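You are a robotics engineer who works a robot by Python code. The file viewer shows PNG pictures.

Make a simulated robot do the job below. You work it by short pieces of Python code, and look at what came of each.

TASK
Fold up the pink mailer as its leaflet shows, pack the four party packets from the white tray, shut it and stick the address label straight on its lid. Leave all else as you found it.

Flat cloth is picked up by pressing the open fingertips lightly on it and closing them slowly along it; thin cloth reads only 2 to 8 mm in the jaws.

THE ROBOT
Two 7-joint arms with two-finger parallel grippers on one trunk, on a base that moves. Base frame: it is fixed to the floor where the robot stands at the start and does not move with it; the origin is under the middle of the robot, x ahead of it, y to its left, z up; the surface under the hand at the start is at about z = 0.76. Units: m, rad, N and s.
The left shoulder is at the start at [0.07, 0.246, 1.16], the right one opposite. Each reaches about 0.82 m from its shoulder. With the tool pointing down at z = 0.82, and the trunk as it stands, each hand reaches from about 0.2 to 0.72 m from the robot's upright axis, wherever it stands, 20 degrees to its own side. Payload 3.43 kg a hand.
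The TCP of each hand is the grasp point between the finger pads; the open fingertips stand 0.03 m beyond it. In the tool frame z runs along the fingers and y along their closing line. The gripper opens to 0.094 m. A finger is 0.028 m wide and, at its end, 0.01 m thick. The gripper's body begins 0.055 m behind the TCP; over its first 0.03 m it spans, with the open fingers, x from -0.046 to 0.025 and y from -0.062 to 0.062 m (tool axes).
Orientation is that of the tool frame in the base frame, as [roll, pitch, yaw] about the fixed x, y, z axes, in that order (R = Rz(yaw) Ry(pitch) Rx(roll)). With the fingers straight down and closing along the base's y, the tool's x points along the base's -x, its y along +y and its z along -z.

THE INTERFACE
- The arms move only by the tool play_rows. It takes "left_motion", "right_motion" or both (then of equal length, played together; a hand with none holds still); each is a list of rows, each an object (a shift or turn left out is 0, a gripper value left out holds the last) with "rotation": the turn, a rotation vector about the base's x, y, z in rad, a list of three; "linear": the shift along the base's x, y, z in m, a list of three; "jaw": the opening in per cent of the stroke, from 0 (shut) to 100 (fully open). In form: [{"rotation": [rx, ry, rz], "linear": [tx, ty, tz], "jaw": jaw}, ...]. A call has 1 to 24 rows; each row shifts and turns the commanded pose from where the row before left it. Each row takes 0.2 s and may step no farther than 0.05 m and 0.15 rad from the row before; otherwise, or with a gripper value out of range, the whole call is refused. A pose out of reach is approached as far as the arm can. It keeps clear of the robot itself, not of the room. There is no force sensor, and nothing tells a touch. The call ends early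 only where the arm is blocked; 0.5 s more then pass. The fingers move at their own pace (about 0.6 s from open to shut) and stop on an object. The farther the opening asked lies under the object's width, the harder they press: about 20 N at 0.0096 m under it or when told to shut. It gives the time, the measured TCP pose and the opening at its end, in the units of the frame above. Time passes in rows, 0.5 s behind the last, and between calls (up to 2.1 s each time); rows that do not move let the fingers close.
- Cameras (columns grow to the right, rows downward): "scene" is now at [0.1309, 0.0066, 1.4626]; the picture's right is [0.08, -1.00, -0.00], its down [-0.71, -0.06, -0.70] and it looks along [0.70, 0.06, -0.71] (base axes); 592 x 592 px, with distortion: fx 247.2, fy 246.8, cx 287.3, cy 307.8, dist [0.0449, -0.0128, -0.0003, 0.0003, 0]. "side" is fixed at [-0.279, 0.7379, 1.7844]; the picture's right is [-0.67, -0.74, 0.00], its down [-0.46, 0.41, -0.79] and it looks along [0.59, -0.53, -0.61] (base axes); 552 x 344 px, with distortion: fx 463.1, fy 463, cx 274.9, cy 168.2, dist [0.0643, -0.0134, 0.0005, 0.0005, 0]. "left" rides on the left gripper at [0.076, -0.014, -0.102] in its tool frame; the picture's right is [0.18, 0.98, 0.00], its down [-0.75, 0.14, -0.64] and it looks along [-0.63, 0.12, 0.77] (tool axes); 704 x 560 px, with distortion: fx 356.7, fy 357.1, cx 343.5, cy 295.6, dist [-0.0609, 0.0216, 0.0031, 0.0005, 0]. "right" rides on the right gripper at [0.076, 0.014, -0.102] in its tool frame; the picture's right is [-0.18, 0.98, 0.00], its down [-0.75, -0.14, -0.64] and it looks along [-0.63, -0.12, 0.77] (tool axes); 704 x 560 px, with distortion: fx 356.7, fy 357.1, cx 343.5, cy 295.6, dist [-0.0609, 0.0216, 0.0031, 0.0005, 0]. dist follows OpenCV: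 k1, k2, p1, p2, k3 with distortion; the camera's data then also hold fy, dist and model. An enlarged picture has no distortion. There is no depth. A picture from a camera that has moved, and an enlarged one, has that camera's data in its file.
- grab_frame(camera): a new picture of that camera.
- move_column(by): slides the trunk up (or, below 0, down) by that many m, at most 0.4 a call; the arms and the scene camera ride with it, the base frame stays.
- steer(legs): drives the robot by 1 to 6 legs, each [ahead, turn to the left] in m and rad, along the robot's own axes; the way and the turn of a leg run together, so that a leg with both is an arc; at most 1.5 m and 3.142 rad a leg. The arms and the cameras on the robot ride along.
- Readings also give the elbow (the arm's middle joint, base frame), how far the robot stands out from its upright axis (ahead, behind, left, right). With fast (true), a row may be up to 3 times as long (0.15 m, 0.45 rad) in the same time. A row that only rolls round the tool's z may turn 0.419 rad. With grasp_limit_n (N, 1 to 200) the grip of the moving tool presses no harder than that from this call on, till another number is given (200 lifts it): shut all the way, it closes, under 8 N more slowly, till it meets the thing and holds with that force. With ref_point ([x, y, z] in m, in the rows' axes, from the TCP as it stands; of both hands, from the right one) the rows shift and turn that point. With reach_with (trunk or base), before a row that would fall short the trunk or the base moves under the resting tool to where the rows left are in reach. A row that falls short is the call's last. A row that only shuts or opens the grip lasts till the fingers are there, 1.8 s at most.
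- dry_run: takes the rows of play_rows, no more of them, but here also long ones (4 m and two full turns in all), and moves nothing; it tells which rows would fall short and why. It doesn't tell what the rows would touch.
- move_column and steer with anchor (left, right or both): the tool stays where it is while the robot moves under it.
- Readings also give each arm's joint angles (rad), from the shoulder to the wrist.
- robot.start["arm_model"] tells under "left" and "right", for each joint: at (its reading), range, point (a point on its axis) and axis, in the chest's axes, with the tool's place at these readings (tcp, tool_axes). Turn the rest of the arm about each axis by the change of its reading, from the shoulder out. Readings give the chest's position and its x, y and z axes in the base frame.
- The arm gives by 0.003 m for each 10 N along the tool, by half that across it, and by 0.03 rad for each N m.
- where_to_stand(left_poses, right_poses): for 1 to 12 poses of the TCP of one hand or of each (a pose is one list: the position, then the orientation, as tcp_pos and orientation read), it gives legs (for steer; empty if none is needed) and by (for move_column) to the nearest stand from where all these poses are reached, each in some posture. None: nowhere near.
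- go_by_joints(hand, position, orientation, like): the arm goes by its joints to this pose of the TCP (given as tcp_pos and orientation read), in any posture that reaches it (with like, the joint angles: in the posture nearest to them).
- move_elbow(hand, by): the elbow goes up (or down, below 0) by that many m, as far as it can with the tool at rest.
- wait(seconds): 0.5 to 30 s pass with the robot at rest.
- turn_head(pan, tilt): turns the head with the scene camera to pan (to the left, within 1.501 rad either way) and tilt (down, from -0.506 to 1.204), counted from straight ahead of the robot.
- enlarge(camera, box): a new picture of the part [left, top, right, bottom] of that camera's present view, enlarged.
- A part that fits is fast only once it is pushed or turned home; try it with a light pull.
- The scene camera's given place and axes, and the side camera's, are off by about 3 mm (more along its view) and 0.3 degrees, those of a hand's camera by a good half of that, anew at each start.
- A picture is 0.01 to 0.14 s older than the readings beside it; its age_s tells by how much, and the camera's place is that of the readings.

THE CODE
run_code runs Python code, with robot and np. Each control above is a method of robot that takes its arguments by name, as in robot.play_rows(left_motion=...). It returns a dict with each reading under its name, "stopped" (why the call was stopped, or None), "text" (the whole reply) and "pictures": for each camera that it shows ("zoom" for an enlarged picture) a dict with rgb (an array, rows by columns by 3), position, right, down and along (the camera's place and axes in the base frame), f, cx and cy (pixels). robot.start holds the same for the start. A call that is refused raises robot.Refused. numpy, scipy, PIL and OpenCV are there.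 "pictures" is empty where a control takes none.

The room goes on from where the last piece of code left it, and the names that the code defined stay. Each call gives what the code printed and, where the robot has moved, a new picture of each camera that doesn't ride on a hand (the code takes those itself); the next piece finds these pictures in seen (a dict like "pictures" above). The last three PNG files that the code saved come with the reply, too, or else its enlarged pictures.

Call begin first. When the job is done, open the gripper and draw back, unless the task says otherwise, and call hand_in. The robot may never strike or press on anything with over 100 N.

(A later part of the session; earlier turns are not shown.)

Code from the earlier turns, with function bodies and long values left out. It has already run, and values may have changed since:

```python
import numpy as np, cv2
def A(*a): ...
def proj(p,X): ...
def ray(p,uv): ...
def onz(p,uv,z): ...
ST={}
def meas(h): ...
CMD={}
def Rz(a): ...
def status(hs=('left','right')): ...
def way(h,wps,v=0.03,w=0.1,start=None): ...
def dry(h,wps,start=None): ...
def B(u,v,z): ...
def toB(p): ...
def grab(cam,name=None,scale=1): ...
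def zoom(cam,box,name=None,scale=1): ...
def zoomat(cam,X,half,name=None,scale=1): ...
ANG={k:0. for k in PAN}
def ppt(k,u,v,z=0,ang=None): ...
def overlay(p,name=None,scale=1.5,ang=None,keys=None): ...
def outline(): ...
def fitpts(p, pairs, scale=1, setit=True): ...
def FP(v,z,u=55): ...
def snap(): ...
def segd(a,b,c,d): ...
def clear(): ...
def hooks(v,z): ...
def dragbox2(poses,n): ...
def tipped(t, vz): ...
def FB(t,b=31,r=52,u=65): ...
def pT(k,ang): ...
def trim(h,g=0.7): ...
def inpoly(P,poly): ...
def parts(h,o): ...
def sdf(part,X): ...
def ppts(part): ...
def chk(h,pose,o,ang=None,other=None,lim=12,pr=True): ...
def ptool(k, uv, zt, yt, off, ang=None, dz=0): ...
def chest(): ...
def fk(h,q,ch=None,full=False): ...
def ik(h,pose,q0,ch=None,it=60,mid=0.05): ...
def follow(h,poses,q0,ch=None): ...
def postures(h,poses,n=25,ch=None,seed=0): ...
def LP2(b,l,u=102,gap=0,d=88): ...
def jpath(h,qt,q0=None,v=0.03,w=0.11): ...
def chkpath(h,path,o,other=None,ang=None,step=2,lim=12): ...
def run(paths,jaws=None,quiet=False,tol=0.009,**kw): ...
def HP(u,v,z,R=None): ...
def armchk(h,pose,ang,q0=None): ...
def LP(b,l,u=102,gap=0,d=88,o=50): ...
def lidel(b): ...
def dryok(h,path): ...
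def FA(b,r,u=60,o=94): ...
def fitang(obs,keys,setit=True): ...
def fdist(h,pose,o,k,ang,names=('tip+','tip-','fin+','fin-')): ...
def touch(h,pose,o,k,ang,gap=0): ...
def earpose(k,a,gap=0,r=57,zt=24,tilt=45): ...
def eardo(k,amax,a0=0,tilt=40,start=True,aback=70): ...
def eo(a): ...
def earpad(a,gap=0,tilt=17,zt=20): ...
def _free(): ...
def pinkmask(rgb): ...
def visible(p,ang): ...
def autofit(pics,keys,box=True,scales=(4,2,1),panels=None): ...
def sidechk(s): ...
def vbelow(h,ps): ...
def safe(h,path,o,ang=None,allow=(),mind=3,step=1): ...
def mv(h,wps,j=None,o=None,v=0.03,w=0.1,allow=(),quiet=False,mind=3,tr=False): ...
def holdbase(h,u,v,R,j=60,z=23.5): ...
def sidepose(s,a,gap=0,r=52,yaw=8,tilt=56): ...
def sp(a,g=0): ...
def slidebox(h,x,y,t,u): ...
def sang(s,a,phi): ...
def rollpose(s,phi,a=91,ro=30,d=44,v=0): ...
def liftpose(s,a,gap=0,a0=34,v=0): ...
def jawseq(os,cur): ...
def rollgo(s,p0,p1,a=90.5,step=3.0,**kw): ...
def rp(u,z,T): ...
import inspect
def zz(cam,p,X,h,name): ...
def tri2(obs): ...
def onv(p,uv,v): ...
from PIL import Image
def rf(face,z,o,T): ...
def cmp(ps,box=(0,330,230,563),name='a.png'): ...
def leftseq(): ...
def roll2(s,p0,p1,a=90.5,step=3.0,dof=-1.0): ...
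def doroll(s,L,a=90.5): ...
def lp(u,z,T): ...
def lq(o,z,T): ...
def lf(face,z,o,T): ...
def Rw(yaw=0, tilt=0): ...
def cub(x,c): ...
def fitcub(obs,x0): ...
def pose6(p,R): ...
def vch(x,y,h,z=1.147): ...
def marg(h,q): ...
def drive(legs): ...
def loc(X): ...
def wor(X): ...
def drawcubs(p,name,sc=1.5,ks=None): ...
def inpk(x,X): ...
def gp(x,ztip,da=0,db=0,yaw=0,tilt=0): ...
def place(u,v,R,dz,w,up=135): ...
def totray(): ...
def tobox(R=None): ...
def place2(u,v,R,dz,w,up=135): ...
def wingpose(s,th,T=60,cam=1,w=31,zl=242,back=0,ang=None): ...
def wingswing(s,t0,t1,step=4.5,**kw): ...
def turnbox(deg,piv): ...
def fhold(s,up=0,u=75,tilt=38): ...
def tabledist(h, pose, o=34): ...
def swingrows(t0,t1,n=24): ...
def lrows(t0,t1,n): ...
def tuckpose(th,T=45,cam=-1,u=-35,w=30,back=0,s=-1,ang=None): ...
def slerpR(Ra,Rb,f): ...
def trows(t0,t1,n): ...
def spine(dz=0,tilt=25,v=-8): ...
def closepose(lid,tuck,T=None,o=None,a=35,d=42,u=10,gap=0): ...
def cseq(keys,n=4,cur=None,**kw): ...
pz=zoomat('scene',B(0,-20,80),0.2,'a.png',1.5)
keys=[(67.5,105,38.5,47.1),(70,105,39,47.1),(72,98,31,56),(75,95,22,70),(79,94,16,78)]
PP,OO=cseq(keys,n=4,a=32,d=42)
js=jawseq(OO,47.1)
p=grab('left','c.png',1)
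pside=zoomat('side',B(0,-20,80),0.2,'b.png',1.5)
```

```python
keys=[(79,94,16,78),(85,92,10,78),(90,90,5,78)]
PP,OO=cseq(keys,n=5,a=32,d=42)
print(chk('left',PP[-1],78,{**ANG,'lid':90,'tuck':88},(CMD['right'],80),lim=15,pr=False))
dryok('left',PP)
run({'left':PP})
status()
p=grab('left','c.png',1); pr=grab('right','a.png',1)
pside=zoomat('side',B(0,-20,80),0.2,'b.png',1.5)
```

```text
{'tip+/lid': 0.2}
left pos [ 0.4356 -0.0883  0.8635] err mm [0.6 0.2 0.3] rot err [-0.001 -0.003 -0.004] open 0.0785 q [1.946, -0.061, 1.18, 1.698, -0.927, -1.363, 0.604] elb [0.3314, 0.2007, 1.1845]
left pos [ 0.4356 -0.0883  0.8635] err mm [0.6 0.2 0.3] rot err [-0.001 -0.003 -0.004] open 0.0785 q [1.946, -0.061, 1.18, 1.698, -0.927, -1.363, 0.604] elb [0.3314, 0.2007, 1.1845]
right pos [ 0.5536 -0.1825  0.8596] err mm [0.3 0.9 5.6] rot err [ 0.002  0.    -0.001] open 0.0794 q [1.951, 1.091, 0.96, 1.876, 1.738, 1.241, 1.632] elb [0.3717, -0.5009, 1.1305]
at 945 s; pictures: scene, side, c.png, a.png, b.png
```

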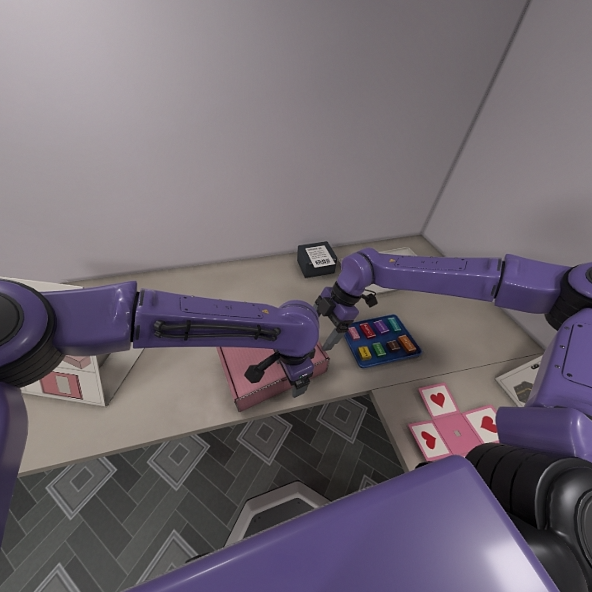

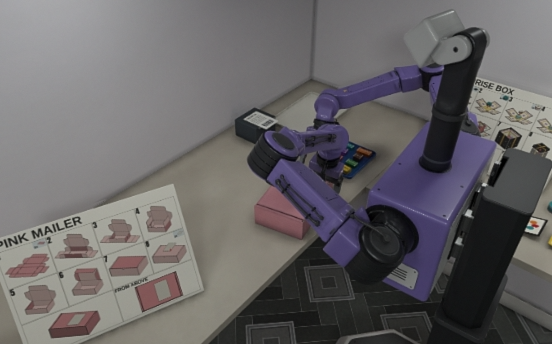

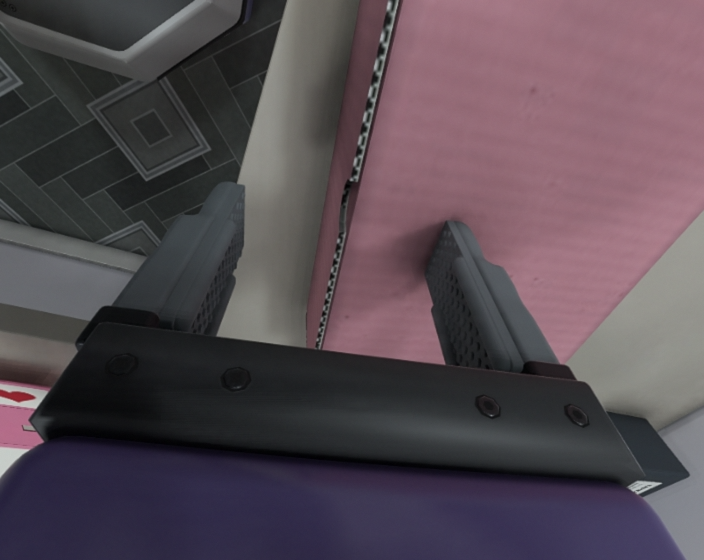

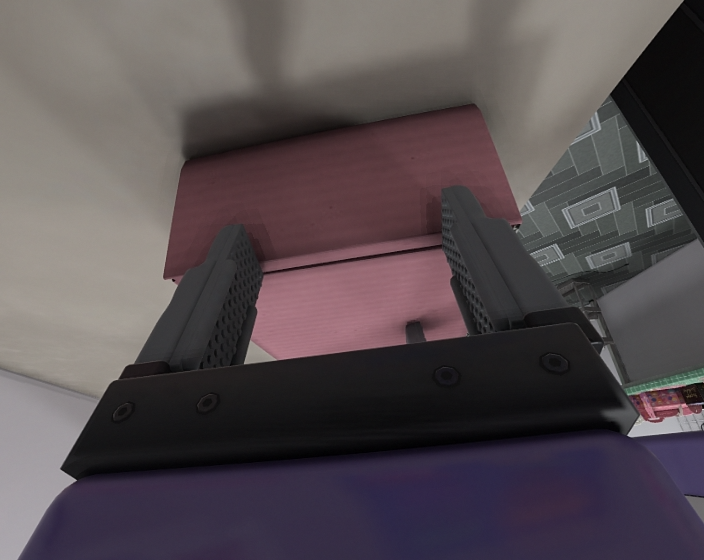

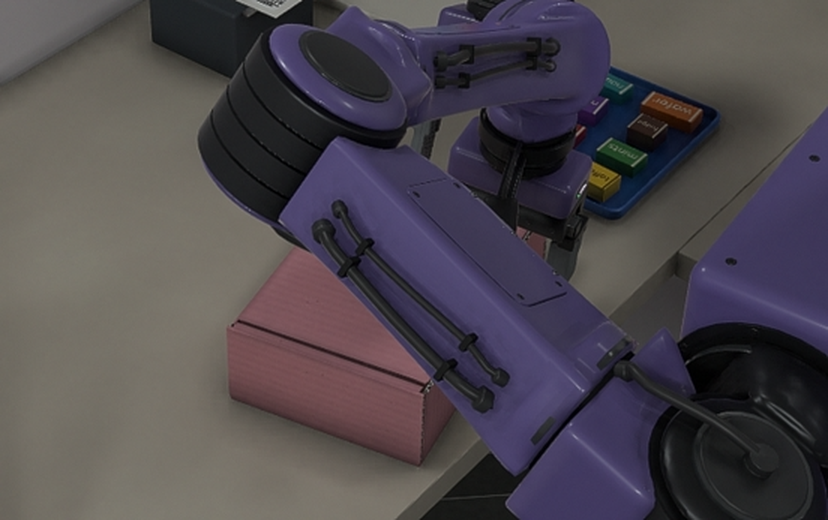

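```python
p0,R0=CMD['left']
for dz in (1.5,3,4.5):
    run({'left':[(p0-A(0,0,dz/1000),R0)]},quiet=True)
    e=(meas('left')[0]-CMD['left'][0])*1000
    print(dz,e.round(1), toB(meas('left')[0]).round(1))
    if e[2]>2: break
robot.wait(seconds=1)
run({'left':way('left',[(p0+A(0,0,0.012),R0)],0.003)})
p=grab('left','c.png',1); pr=grab('right','a.png',1)
pside=zoomat('side',B(0,-20,80),0.2,'b.png',1.5)
```

```text
1.5 [ 0.  -1.2  0.6] [ 11.1 -82.1  98.5]
3 [1.2 0.2 0.5] [ 10.3 -80.5  96.9]
4.5 [ 0.6 -0.9  0.7] [ 11.1 -81.5  95.6]
left pos [ 0.4351 -0.0891  0.873 ] err mm [ 0.1 -0.6 -2.2] rot err [-0.002  0.001 -0.004] open 0.0779 q [1.96, -0.052, 1.199, 1.698, -0.897, -1.389, 0.604] elb [0.3285, 0.2035, 1.1867]
at 949 s; pictures: scene, side, c.png, a.png, b.png
```

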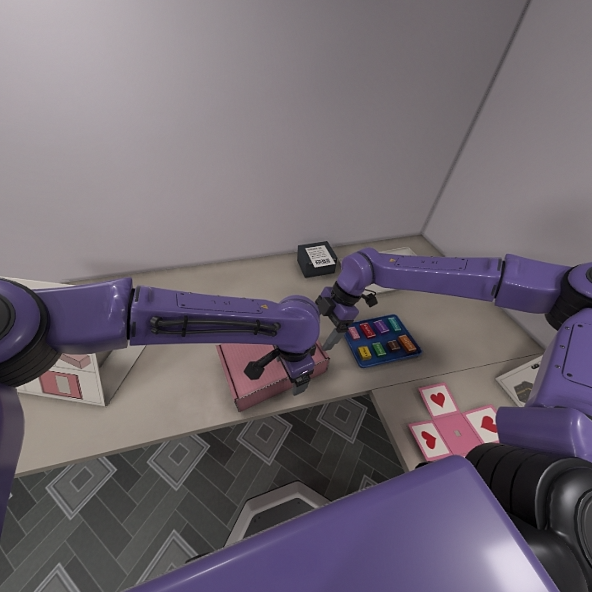

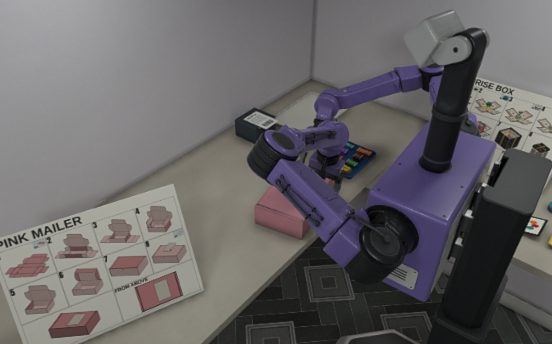

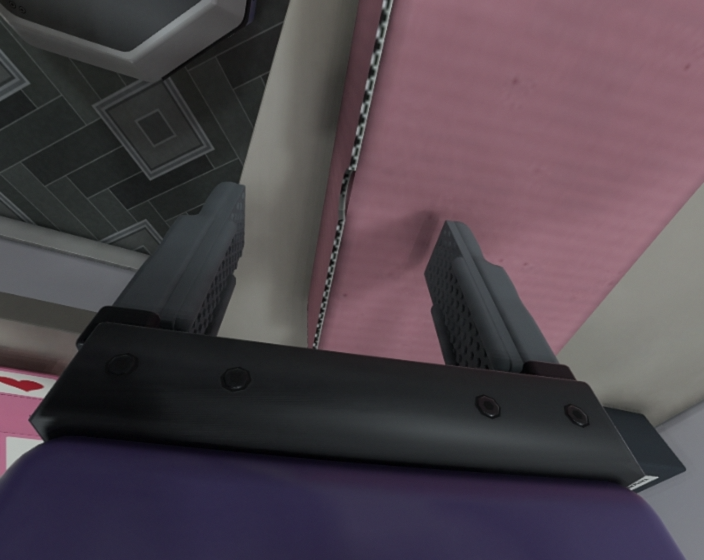

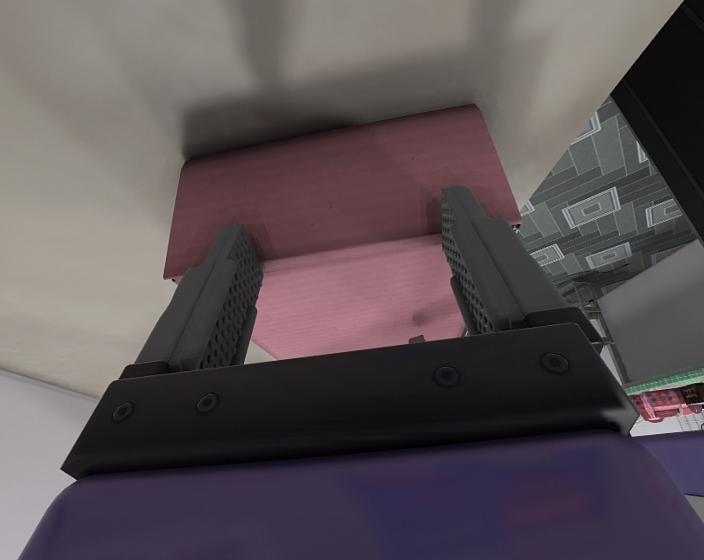

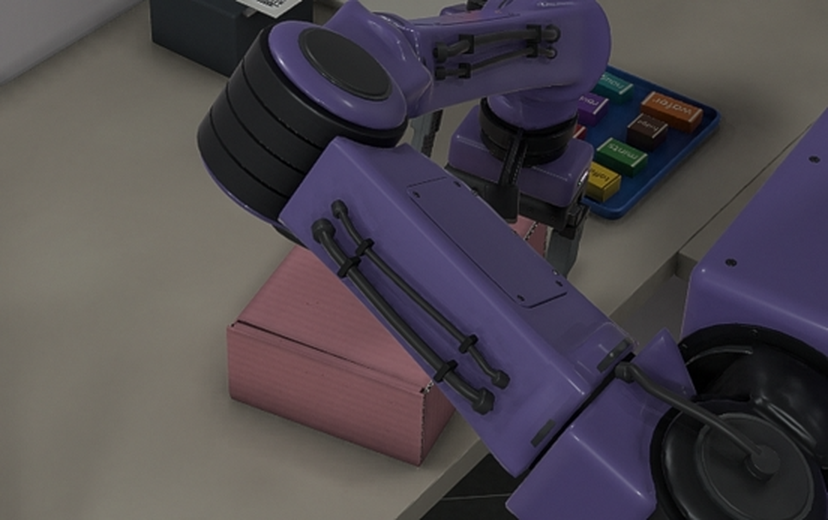

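```python
ANG['lid']=92; ANG['tuck']=86
p0,R0=CMD['left']
wl=[(p0+A(0,0,0.05),R0),(A(0.40,0.10,1.00),R0)]
print(dry('left',wl))
mv('left',wl,v=0.03)
pr_,Rr=CMD['right']
P=way('right',[spine(5)],0.004)+way('right',[(spine(5)[0]+A(0.01,-0.025,0.08),Rr)],0.02,start=spine(5))
dryok('right',P)
run({'right':P},tol=0.013)
pz=zoomat('scene',B(0,0,50),0.2,'a.png',1.5); pside=zoomat('side',B(0,0,50),0.2,'b.png',1.5)
pl=zoomat('scene',A(0.9,-0.23,0.83),0.12,'c.png',1.5)
```

```text
every row is in reach
n 9 tcp range [-178.  -82.  136.] [ 10. -45. 236.] {}
left pos [0.3994 0.0994 0.9991] err mm [-0.6 -0.6 -0.9] rot err [-0.004 -0.002 -0.006] open 0.0779 q [2.246, 0.66, 1.236, 2.142, -0.658, -1.655, 0.431] elb [0.2148, 0.3803, 1.2359]
right pos [ 0.5624 -0.2097  0.9475] err mm [ 0.1 -0.7  0. ] rot err [-0.006  0.002 -0.003] open 0.0797 q [2.152, 1.157, 0.984, 1.861, 1.724, 1.522, 1.531] elb [0.3523, -0.5161, 1.1513]
at 954 s; pictures: scene, side, a.png, b.png, c.png
```

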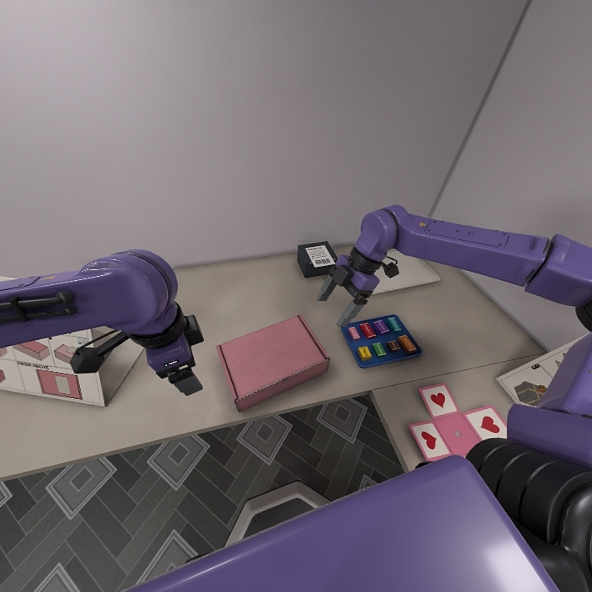

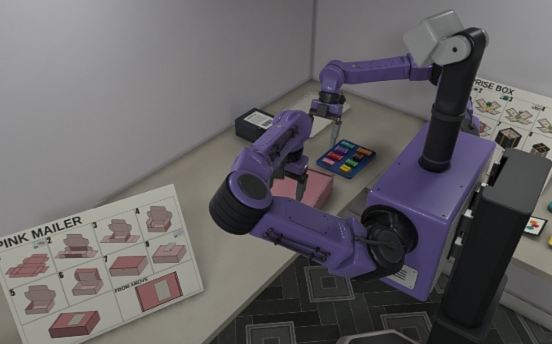

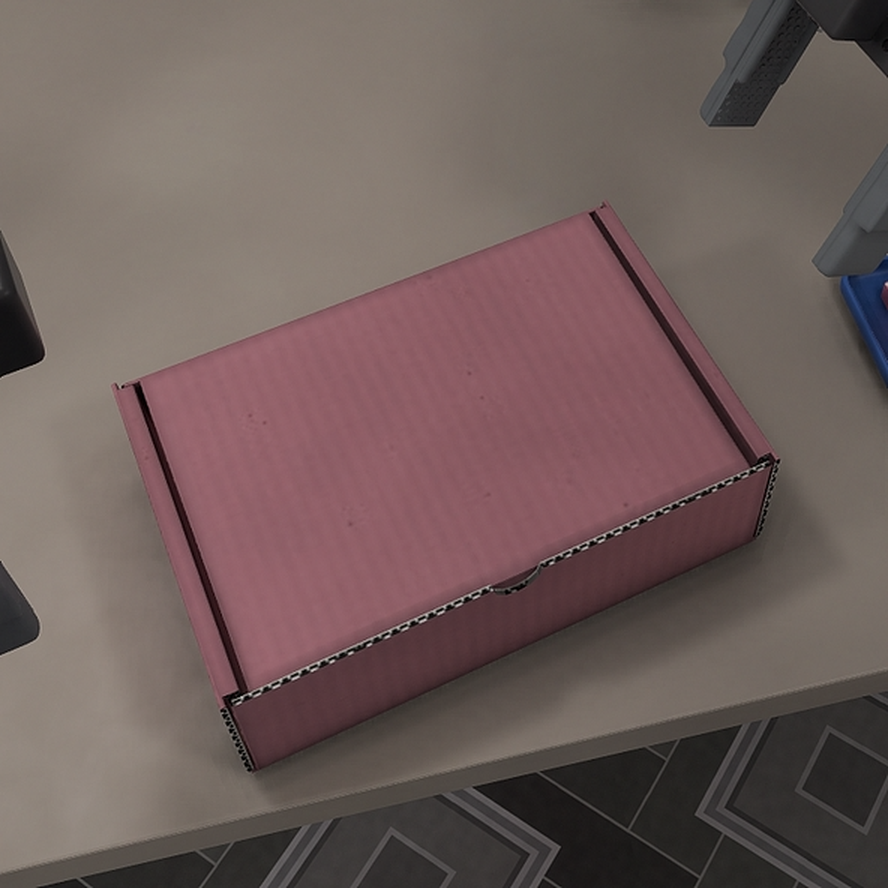

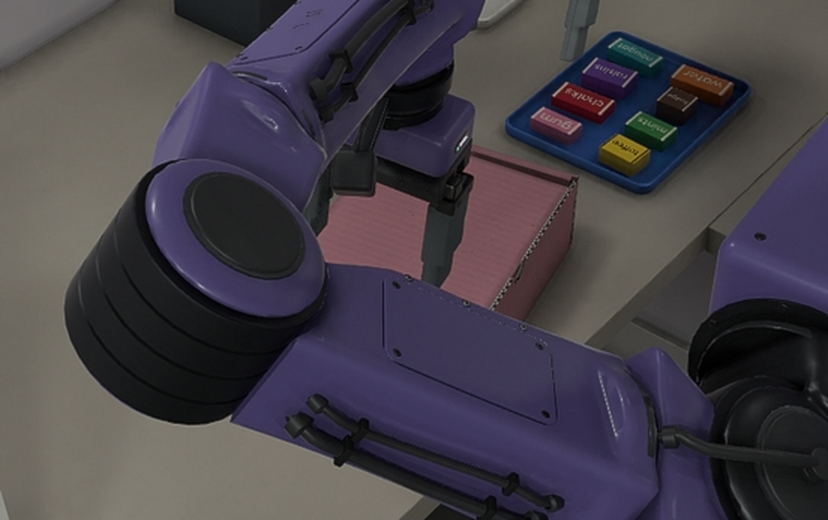

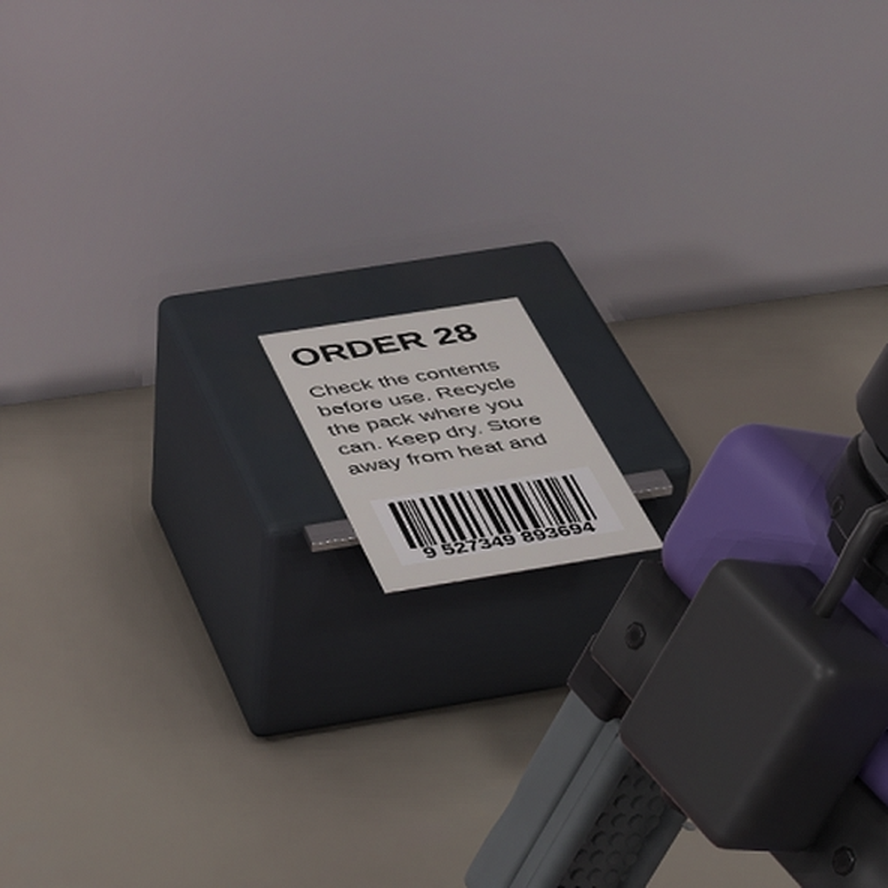

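```python
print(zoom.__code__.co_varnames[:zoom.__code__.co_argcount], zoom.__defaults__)
r=robot.enlarge(camera='side',box=[105,265,195,325]); Image.fromarray(r['pictures']['zoom']['rgb']).resize((1104,688),Image.LANCZOS).save('a.png'); print(r['pictures']['zoom']['rgb'].shape)
r=robot.enlarge(camera='side',box=[90,220,200,290]); Image.fromarray(r['pictures']['zoom']['rgb']).resize((1104,688),Image.LANCZOS).save('b.png')
r=robot.enlarge(camera='side',box=[20,290,120,344]); Image.fromarray(r['pictures']['zoom']['rgb']).resize((1104,688),Image.LANCZOS).save('c.png')
```

```text
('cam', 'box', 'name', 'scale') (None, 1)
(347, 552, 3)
at 954 s; pictures: a.png, b.png, c.png
```

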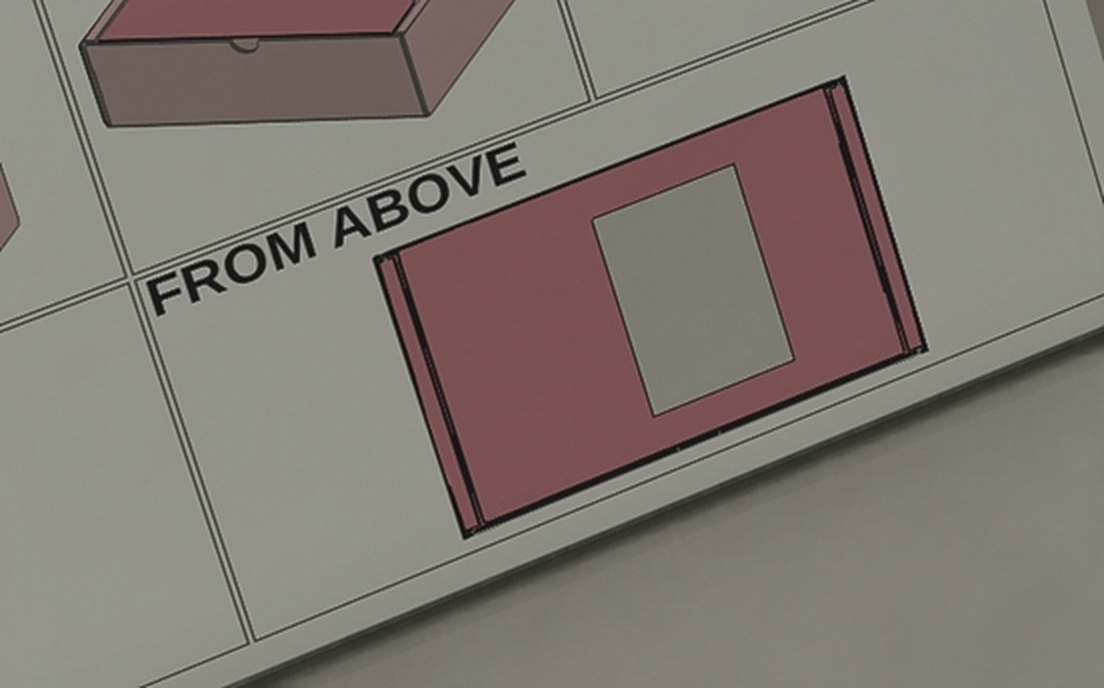

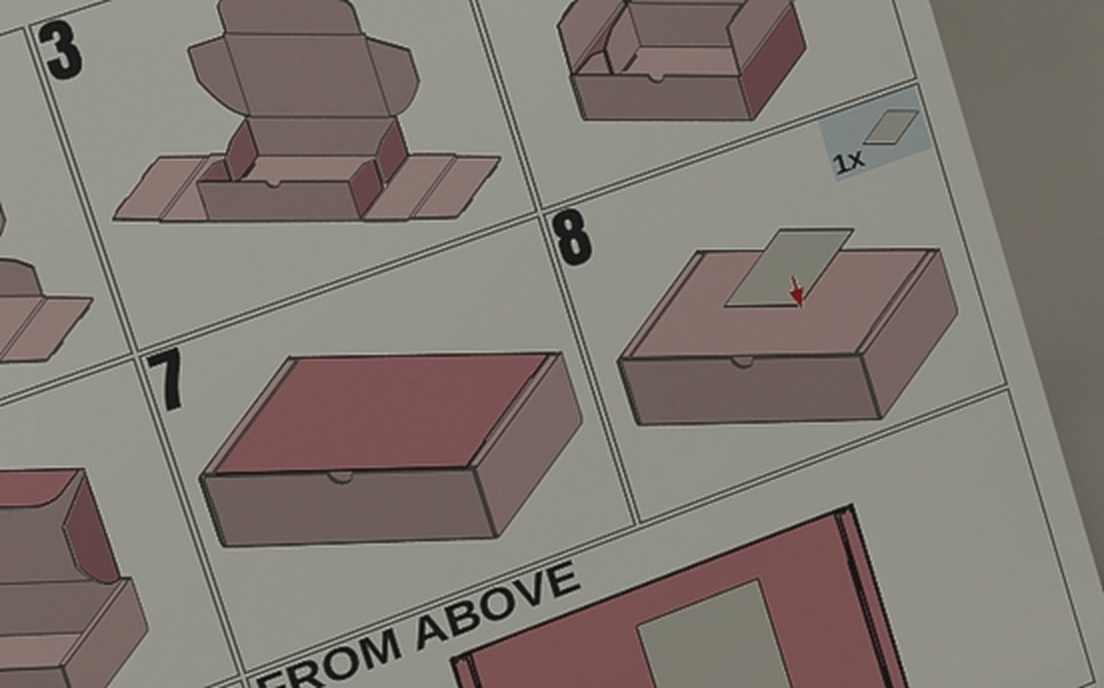

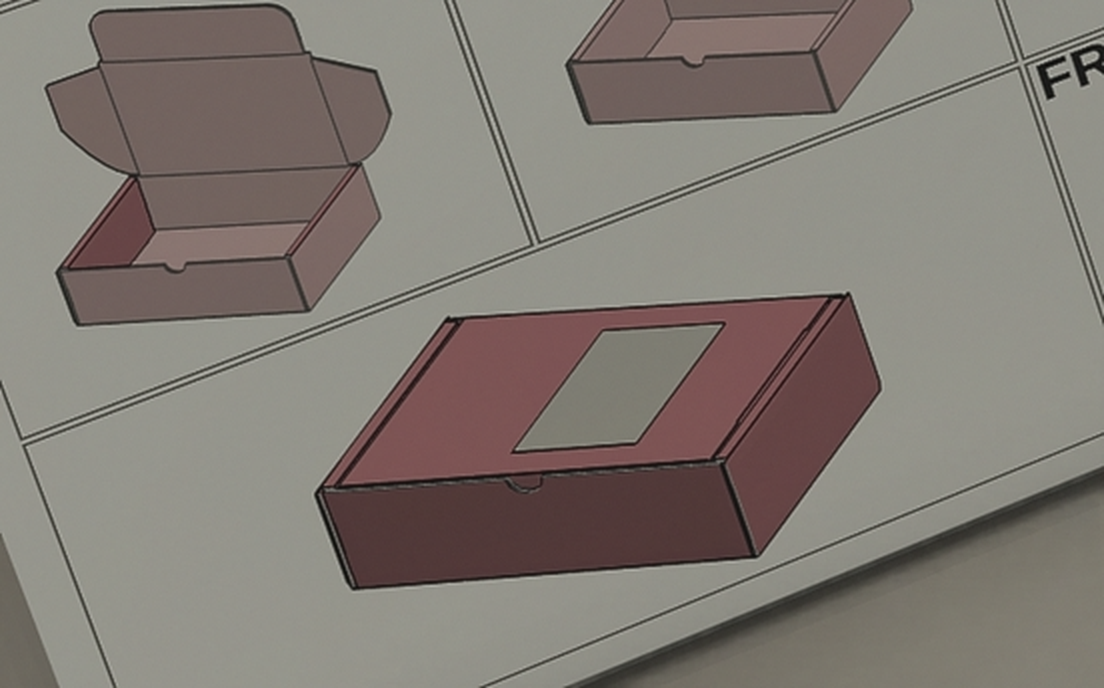

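```python
import cv2
Hh=cv2.getPerspectiveTransform(np.float32([(375,258),(845,77),(928,350),(465,539)]),np.float32([(-125.5,81.5),(125.5,81.5),(125.5,-81.5),(-125.5,-81.5)]))
L=cv2.perspectiveTransform(np.float32([[(593,220),(734,164),(795,360),(654,416)]]),Hh)[0]; print(L.round(1),L.mean(0))
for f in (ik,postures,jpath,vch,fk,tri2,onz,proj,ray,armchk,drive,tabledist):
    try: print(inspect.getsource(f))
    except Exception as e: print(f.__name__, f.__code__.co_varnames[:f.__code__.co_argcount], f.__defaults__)
print([ (j['range']) for j in robot.start['arm_model']['right']['joints']] if 'joints' in robot.start['arm_model']['right'] else robot.start['arm_model']['right'])
```

```text
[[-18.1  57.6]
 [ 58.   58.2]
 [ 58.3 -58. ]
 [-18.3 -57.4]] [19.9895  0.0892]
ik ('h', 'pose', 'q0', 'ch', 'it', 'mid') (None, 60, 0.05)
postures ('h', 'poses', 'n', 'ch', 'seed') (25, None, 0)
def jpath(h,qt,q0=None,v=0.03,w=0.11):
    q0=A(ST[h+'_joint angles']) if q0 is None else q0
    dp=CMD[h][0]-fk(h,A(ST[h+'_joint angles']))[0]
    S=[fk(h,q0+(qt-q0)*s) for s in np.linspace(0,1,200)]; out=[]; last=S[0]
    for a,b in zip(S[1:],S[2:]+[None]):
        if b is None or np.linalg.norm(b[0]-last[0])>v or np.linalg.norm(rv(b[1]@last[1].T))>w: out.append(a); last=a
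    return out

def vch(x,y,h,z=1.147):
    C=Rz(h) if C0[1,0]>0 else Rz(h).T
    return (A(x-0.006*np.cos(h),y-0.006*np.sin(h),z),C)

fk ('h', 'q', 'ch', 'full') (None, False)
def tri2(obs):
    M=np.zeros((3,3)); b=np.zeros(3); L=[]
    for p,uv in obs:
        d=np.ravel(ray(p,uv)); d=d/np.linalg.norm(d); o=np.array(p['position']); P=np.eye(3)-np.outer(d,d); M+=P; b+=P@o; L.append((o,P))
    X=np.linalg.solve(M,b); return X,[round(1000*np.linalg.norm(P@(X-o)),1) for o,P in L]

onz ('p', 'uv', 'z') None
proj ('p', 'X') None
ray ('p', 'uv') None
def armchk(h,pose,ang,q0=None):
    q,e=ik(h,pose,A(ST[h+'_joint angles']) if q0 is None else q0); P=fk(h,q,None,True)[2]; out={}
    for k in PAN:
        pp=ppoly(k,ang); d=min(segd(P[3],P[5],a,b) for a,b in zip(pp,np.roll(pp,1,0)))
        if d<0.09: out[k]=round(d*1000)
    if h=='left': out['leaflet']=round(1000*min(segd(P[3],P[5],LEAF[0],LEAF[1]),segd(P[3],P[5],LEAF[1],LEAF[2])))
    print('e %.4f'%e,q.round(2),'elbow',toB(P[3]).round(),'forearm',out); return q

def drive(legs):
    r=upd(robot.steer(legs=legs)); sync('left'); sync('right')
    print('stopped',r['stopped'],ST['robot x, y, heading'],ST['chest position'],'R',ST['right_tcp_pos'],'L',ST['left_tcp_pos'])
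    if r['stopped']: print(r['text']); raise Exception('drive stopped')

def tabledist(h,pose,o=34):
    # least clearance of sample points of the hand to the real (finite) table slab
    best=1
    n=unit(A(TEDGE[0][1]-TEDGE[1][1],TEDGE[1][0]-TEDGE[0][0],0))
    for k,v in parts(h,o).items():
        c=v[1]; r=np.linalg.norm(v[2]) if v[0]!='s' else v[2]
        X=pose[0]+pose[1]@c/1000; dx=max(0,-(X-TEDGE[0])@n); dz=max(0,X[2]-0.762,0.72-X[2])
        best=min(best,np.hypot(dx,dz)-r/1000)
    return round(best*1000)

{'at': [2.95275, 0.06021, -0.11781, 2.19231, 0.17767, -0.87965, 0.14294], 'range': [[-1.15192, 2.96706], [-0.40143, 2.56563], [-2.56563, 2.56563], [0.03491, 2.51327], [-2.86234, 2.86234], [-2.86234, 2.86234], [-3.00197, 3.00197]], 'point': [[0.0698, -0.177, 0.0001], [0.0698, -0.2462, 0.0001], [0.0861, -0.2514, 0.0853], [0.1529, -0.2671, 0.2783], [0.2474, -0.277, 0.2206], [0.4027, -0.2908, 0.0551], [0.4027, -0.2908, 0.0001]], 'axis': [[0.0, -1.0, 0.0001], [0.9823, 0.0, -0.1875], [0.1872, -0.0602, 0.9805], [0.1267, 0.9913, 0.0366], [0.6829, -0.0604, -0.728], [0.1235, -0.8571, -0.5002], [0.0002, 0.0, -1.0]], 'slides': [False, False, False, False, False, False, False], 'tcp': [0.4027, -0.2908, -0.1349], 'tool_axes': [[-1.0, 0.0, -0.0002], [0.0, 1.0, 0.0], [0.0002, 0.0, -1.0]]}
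at 954 s; pictures: none, as the robot has not moved
```

```python
def Rh(yaw,tilt=0,up=True,roll=0):
    y,t=np.radians(yaw),np.radians(tilt)
    z=A(np.cos(y)*np.cos(t),np.sin(y)*np.cos(t),-np.sin(t)); yy=A(np.cos(y)*np.sin(t),np.sin(y)*np.sin(t),np.cos(t))*(1 if up else -1)
    R=np.column_stack([np.cross(yy,z),yy,z])
    return R@Rz(np.radians(roll))
print(ST['right_joint angles'])
for up in (True,False):
    poses=[(A(0.76,-0.25,0.86),Rh(8,0,up)),(A(0.835,-0.24,0.842),Rh(8,0,up)),(A(0.70,-0.2,0.92),Rh(12,0,up)),(B(20,-63,130),Rh(21.7,5,up)),(B(20,-63,88),Rh(21.7,10,up)),(B(20,-110,95),Rh(21.7,10,up))]
    print('up',up)
    out=postures('right',poses,30)
    print(type(out))
```

```text
[2.152, 1.157, 0.984, 1.861, 1.724, 1.522, 1.531]
up True
<class 'list'>
up False
<class 'list'>
at 954 s; pictures: none, as the robot has not moved
```

```python
np.set_printoptions(precision=4,suppress=True,linewidth=160)
for up in (True,False):
    poses=[(A(0.76,-0.25,0.86),Rh(8,0,up)),(A(0.835,-0.24,0.842),Rh(8,0,up)),(A(0.70,-0.2,0.92),Rh(12,0,up)),(B(20,-63,130),Rh(21.7,5,up)),(B(20,-63,88),Rh(21.7,10,up)),(B(20,-110,95),Rh(21.7,10,up))]
    print('up',up)
    out=postures('right',poses,30)
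    print(len(out))
    for o_ in out[:4]: print(o_)
```

```text
up True
24
(np.float64(0.0304), 0.02, array([ 1.8577,  0.7401,  0.4479,  1.6882, -0.8339,  1.3558,  0.6893]), array([ 1.5789,  0.5484,  0.5967,  2.4933, -1.4671,  2.5208, -0.404 ]), [array([ 0.4298, -0.427 ,  1.1245]), array([ 0.4526, -0.3712,  1.0647])])
(np.float64(0.031), 0.02, array([ 1.7352,  0.877 ,  0.6603,  1.6882, -0.8896,  1.2729,  0.5796]), array([ 1.4228,  0.7137,  0.7108,  2.4933, -1.4789,  2.335 , -0.4358]), [array([ 0.4155, -0.4563,  1.0966]), array([ 0.4319, -0.4153,  1.0308])])
(np.float64(0.0319), 0.02, array([ 1.4657,  1.0161,  1.041 ,  1.6882, -0.946 ,  1.1487,  0.442 ]), array([ 1.1687,  0.8824,  0.9193,  2.4933, -1.4816,  2.1062, -0.464 ]), [array([ 0.3926, -0.4839,  1.0539]), array([ 0.3942, -0.4589,  0.9915])])
(np.float64(0.0342), 0.02, array([ 1.4972,  1.0057,  0.9991,  1.6877,  2.8335, -1.1606, -2.0523]), array([ 0.4186,  1.0312,  1.5905,  2.4933,  2.6853, -1.6744, -2.6372]), [array([ 0.3949, -0.4819,  1.0582]), array([ 0.295 , -0.5075,  0.9282])])
up False
21
(np.float64(0.0304), 0.02, array([ 1.969 ,  0.4282,  0.1339,  1.6882, -0.6888,  1.4814, -2.2114]), array([ 2.0755, -0.3805,  0.4304,  2.4933, -0.5793,  2.5474, -2.5661]), [array([ 0.4478, -0.3517,  1.1629]), array([ 0.3827, -0.1249,  1.1914])])
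(np.float64(0.0305), 0.02, array([ 1.9785,  0.3387,  0.0614,  1.6882, -0.6412,  1.5044, -2.1395]), array([ 2.0765, -0.3814,  0.4304,  2.4933, -0.5763,  2.5455, -2.5628]), [array([ 0.4498, -0.3285,  1.1685]), array([ 0.3824, -0.1247,  1.1916])])
(np.float64(0.0303), 0.02, array([ 1.8955,  0.6735,  0.3679,  1.6882, -0.8053,  1.3889, -2.4013]), array([ 2.0555, -0.3396,  0.4279,  2.4933, -0.6454,  2.5852, -2.6362]), [array([ 0.4351, -0.4118,  1.1352]), array([ 0.3912, -0.1342,  1.1886])])
(np.float64(0.0298), 0.02, array([ 1.9799,  0.2074, -0.0399,  1.6878, -2.814 , -1.5278,  2.0059]), array([ 1.7965,  0.2031,  0.4734,  2.4933, -2.0297, -2.8006,  2.2105]), [array([ 0.4504, -0.2937,  1.1726]), array([ 0.4599, -0.2754,  1.1255])])
at 954 s; pictures: none, as the robot has not moved
```

```python
ps=grab('scene'); pside=grab('side','a.png',2)
for uv in [(370,392),(391,430),(412,468)]: print(np.ravel(onz(ps,uv,0.762)))
print(ST['stands out'], robot.start['stands out'], ST['robot x, y, heading'])
x,y,h=ST['robot x, y, heading']
for back in (0.12,0.16,0.2):
  ch=vch(x-back*np.cos(h),y-back*np.sin(h),h,1.087)
  for up in (True,False):
    poses=[(B(20,-63,130),Rh(21.7,5,up)),(B(20,-63,88),Rh(21.7,10,up)),(B(20,-110,95),Rh(21.7,10,up))]
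    out=postures('right',poses,20,ch)
    print(back,up,len(out))
    for o_ in out[:3]: print('  ',o_[0],o_[1],o_[2].round(2),o_[3].round(2),o_[4][1].round(2))
```

```text
[ 0.4173 -0.294   0.762 ]
[ 0.3267 -0.3158  0.762 ]
[ 0.2524 -0.3335  0.762 ]
[0.531, 0.272, 0.472, 0.576] [0.616, 0.272, 0.309, 0.353] [0.0445, -0.0778, 0.235]
0.12 True 15
   0.0 0.22 [ 1.93  0.47  0.62  2.2  -0.74  1.77  0.26] [ 1.88  0.46  0.56  2.29 -0.79  1.88  0.23] [ 0.33 -0.38  1.14]
   0.0 0.22 [ 1.6   0.74  0.95  2.2  -0.86  1.65 -0.01] [ 1.55  0.76  0.88  2.29 -0.93  1.74 -0.05] [ 0.31 -0.46  1.06]
   0.0 0.22 [ 1.52  0.78  1.03  2.2  -0.88  1.62 -0.06] [ 1.47  0.81  0.96  2.29 -0.94  1.71 -0.1 ] [ 0.3  -0.47  1.05]
0.12 False 16
   0.0 0.22 [ 2.23 -0.15  0.3   2.2  -0.38  1.78 -2.28] [ 2.17 -0.18  0.3   2.29 -0.41  1.88 -2.3 ] [ 0.28 -0.21  1.22]
   0.0 0.22 [ 2.09  0.22  0.45  2.2  -0.61  1.81 -2.64] [ 2.06  0.13  0.4   2.29 -0.61  1.92 -2.61] [ 0.31 -0.29  1.2 ]
   0.0 0.22 [ 2.19 -0.02  0.35  2.2  -0.46  1.8  -2.41] [ 2.13 -0.07  0.33  2.29 -0.48  1.9  -2.41] [ 0.29 -0.24  1.22]
0.16 True 16
   0.0 0.33 [ 1.9   0.49  0.66  2.08 -0.68  1.61  0.31] [ 1.87  0.49  0.61  2.18 -0.71  1.71  0.28] [ 0.29 -0.4   1.14]
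   0.0 0.33 [ 1.62  0.71  0.96  2.08 -0.78  1.52  0.07] [ 1.58  0.74  0.9   2.18 -0.82  1.61  0.03] [ 0.27 -0.46  1.07]
   0.0 0.33 [ 1.47  0.77  1.13  2.08 -0.81  1.47 -0.03] [ 1.42  0.81  1.07  2.18 -0.85  1.55 -0.06] [ 0.26 -0.48  1.04]
0.16 False 16
   0.0 0.33 [ 2.1   0.18  0.43  2.08 -0.52  1.66 -2.53] [ 2.07  0.12  0.38  2.18 -0.52  1.75 -2.51] [ 0.27 -0.3   1.2 ]
   0.0 0.33 [ 2.15  0.06  0.36  2.08 -0.46  1.66 -2.41] [ 2.11  0.01  0.34  2.18 -0.47  1.75 -2.4 ] [ 0.26 -0.27  1.21]
   0.0 0.28 [ 1.99  0.37  0.56  2.08 -0.62  1.64 -2.72] [ 1.99  0.3   0.48  2.18 -0.62  1.75 -2.68] [ 0.29 -0.35  1.18]
0.2 True 16
   0.0 0.45 [ 1.88  0.46  0.68  1.94 -0.61  1.47  0.38] [ 1.86  0.48  0.63  2.06 -0.63  1.56  0.35] [ 0.25 -0.4   1.14]
   0.0 0.45 [ 1.63  0.66  0.98  1.94 -0.7   1.4   0.15] [ 1.6   0.7   0.92  2.06 -0.73  1.48  0.11] [ 0.24 -0.46  1.08]
   0.0 0.45 [ 1.4   0.75  1.24  1.94 -0.75  1.32 -0.01] [ 1.36  0.8   1.18  2.06 -0.77  1.4  -0.05] [ 0.22 -0.48  1.03]
0.2 False 16
   0.0 0.45 [ 2.08  0.14  0.4   1.94 -0.45  1.52 -2.43] [ 2.07  0.1   0.36  2.06 -0.46  1.6  -2.42] [ 0.23 -0.31  1.2 ]
   0.0 0.45 [ 2.1   0.11  0.39  1.94 -0.44  1.52 -2.4 ] [ 2.08  0.08  0.35  2.06 -0.44  1.6  -2.39] [ 0.23 -0.3   1.2 ]
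   0.0 0.36 [ 1.97  0.35  0.57  1.94 -0.56  1.5  -2.65] [ 1.98  0.31  0.49  2.06 -0.56  1.59 -2.62] [ 0.25 -0.36  1.17]
at 954 s; pictures: a.png
```

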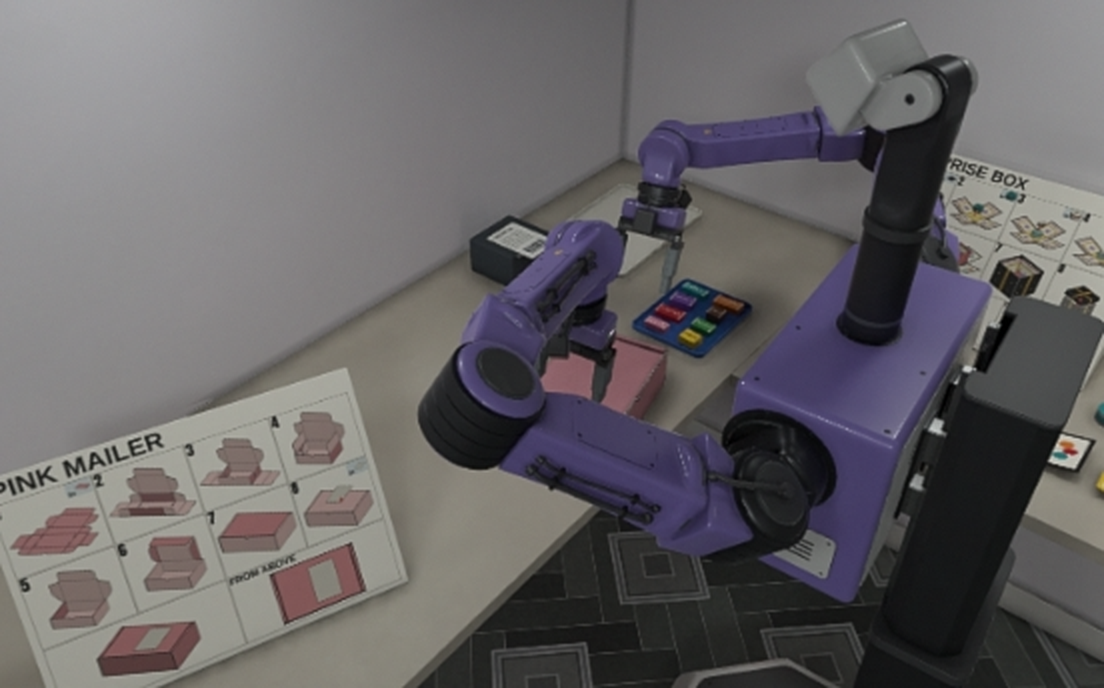

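```python
V1=(A(0.76,-0.25,0.94),Rh(8,25,True))
q,e=ik('right',V1,A(1.86,0.74,0.45,1.69,-0.83,1.36,0.69)); print(q.round(2),e)
JP=jpath('right',q)
print(len(JP))
for p_,R_ in JP[::3]: print(p_.round(3), R_[:,2].round(2), R_[:,0].round(2))
chkpath('right',JP,80,(CMD['left'],78))
print(dry('right',JP[:24]))
```

```text
[2.38 0.74 0.29 1.86 0.05 0.69 0.45] 1.4003002262847798e-05
32
[ 0.573 -0.215  0.938] [-0.1   0.34 -0.93] [ 0.4  -0.84 -0.35]
[ 0.603 -0.232  0.917] [ 0.05  0.2  -0.98] [ 0.6  -0.79 -0.13]
[ 0.634 -0.249  0.905] [ 0.22  0.08 -0.97] [ 0.75 -0.65  0.11]
[ 0.661 -0.261  0.901] [ 0.36 -0.01 -0.93] [ 0.83 -0.45  0.33]
[ 0.685 -0.27   0.903] [ 0.49 -0.07 -0.87] [ 0.84 -0.21  0.49]
[ 0.707 -0.275  0.908] [ 0.61 -0.1  -0.79] [0.8  0.06 0.6 ]
[ 0.725 -0.276  0.916] [ 0.71 -0.11 -0.7 ] [0.69 0.33 0.64]
[ 0.74  -0.273  0.924] [ 0.79 -0.08 -0.61] [0.53 0.59 0.6 ]
[ 0.751 -0.268  0.932] [ 0.85 -0.03 -0.53] [0.34 0.81 0.49]
[ 0.757 -0.26   0.937] [ 0.88  0.03 -0.47] [0.13 0.94 0.3 ]
[ 0.76  -0.252  0.94 ] [ 0.9   0.1  -0.43] [-0.08  0.99  0.07]
n 32 tcp range [179.  -0. 137.] [294. 161. 176.] {}
every row is in reach
at 954 s; pictures: scene, side
```

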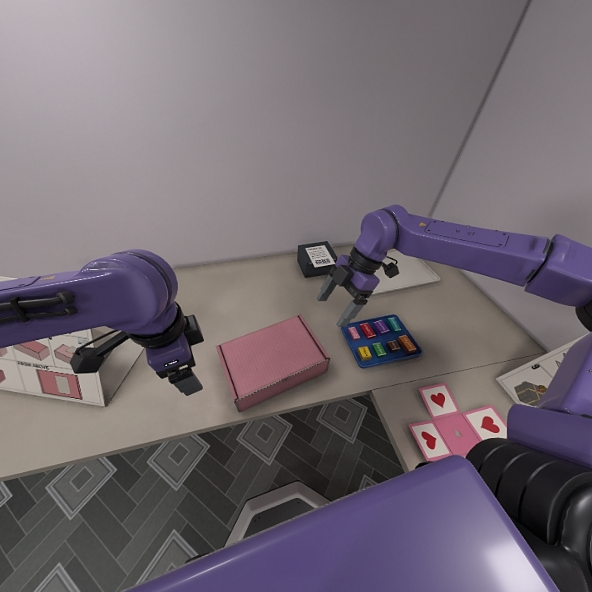

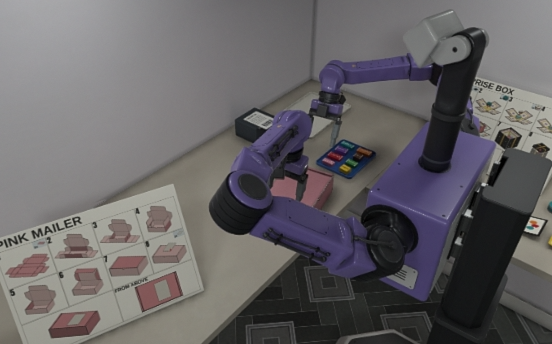

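```python
JP2=[(p_+A(0,0,0.02*np.sin(np.pi*i/(len(JP)-1))),R_) for i,(p_,R_) in enumerate(JP)]
run({'right':JP2})
h1=grab('right','a.png',1.5)
s1=zoomat('scene',A(0.89,-0.23,0.835),0.09,'b.png',1.5)
d1=zoomat('side',A(0.89,-0.23,0.835),0.11,'c.png',2)
```

```text
right pos [ 0.7614 -0.2497  0.9408] err mm [1.4 0.3 0.8] rot err [ 0.003 -0.001  0.005] open 0.0797 q [2.318, 0.85, 0.41, 1.847, 0.093, 0.709, 0.278] elb [0.3824, -0.4626, 1.201]
at 961 s; pictures: scene, side, a.png, b.png, c.png
```

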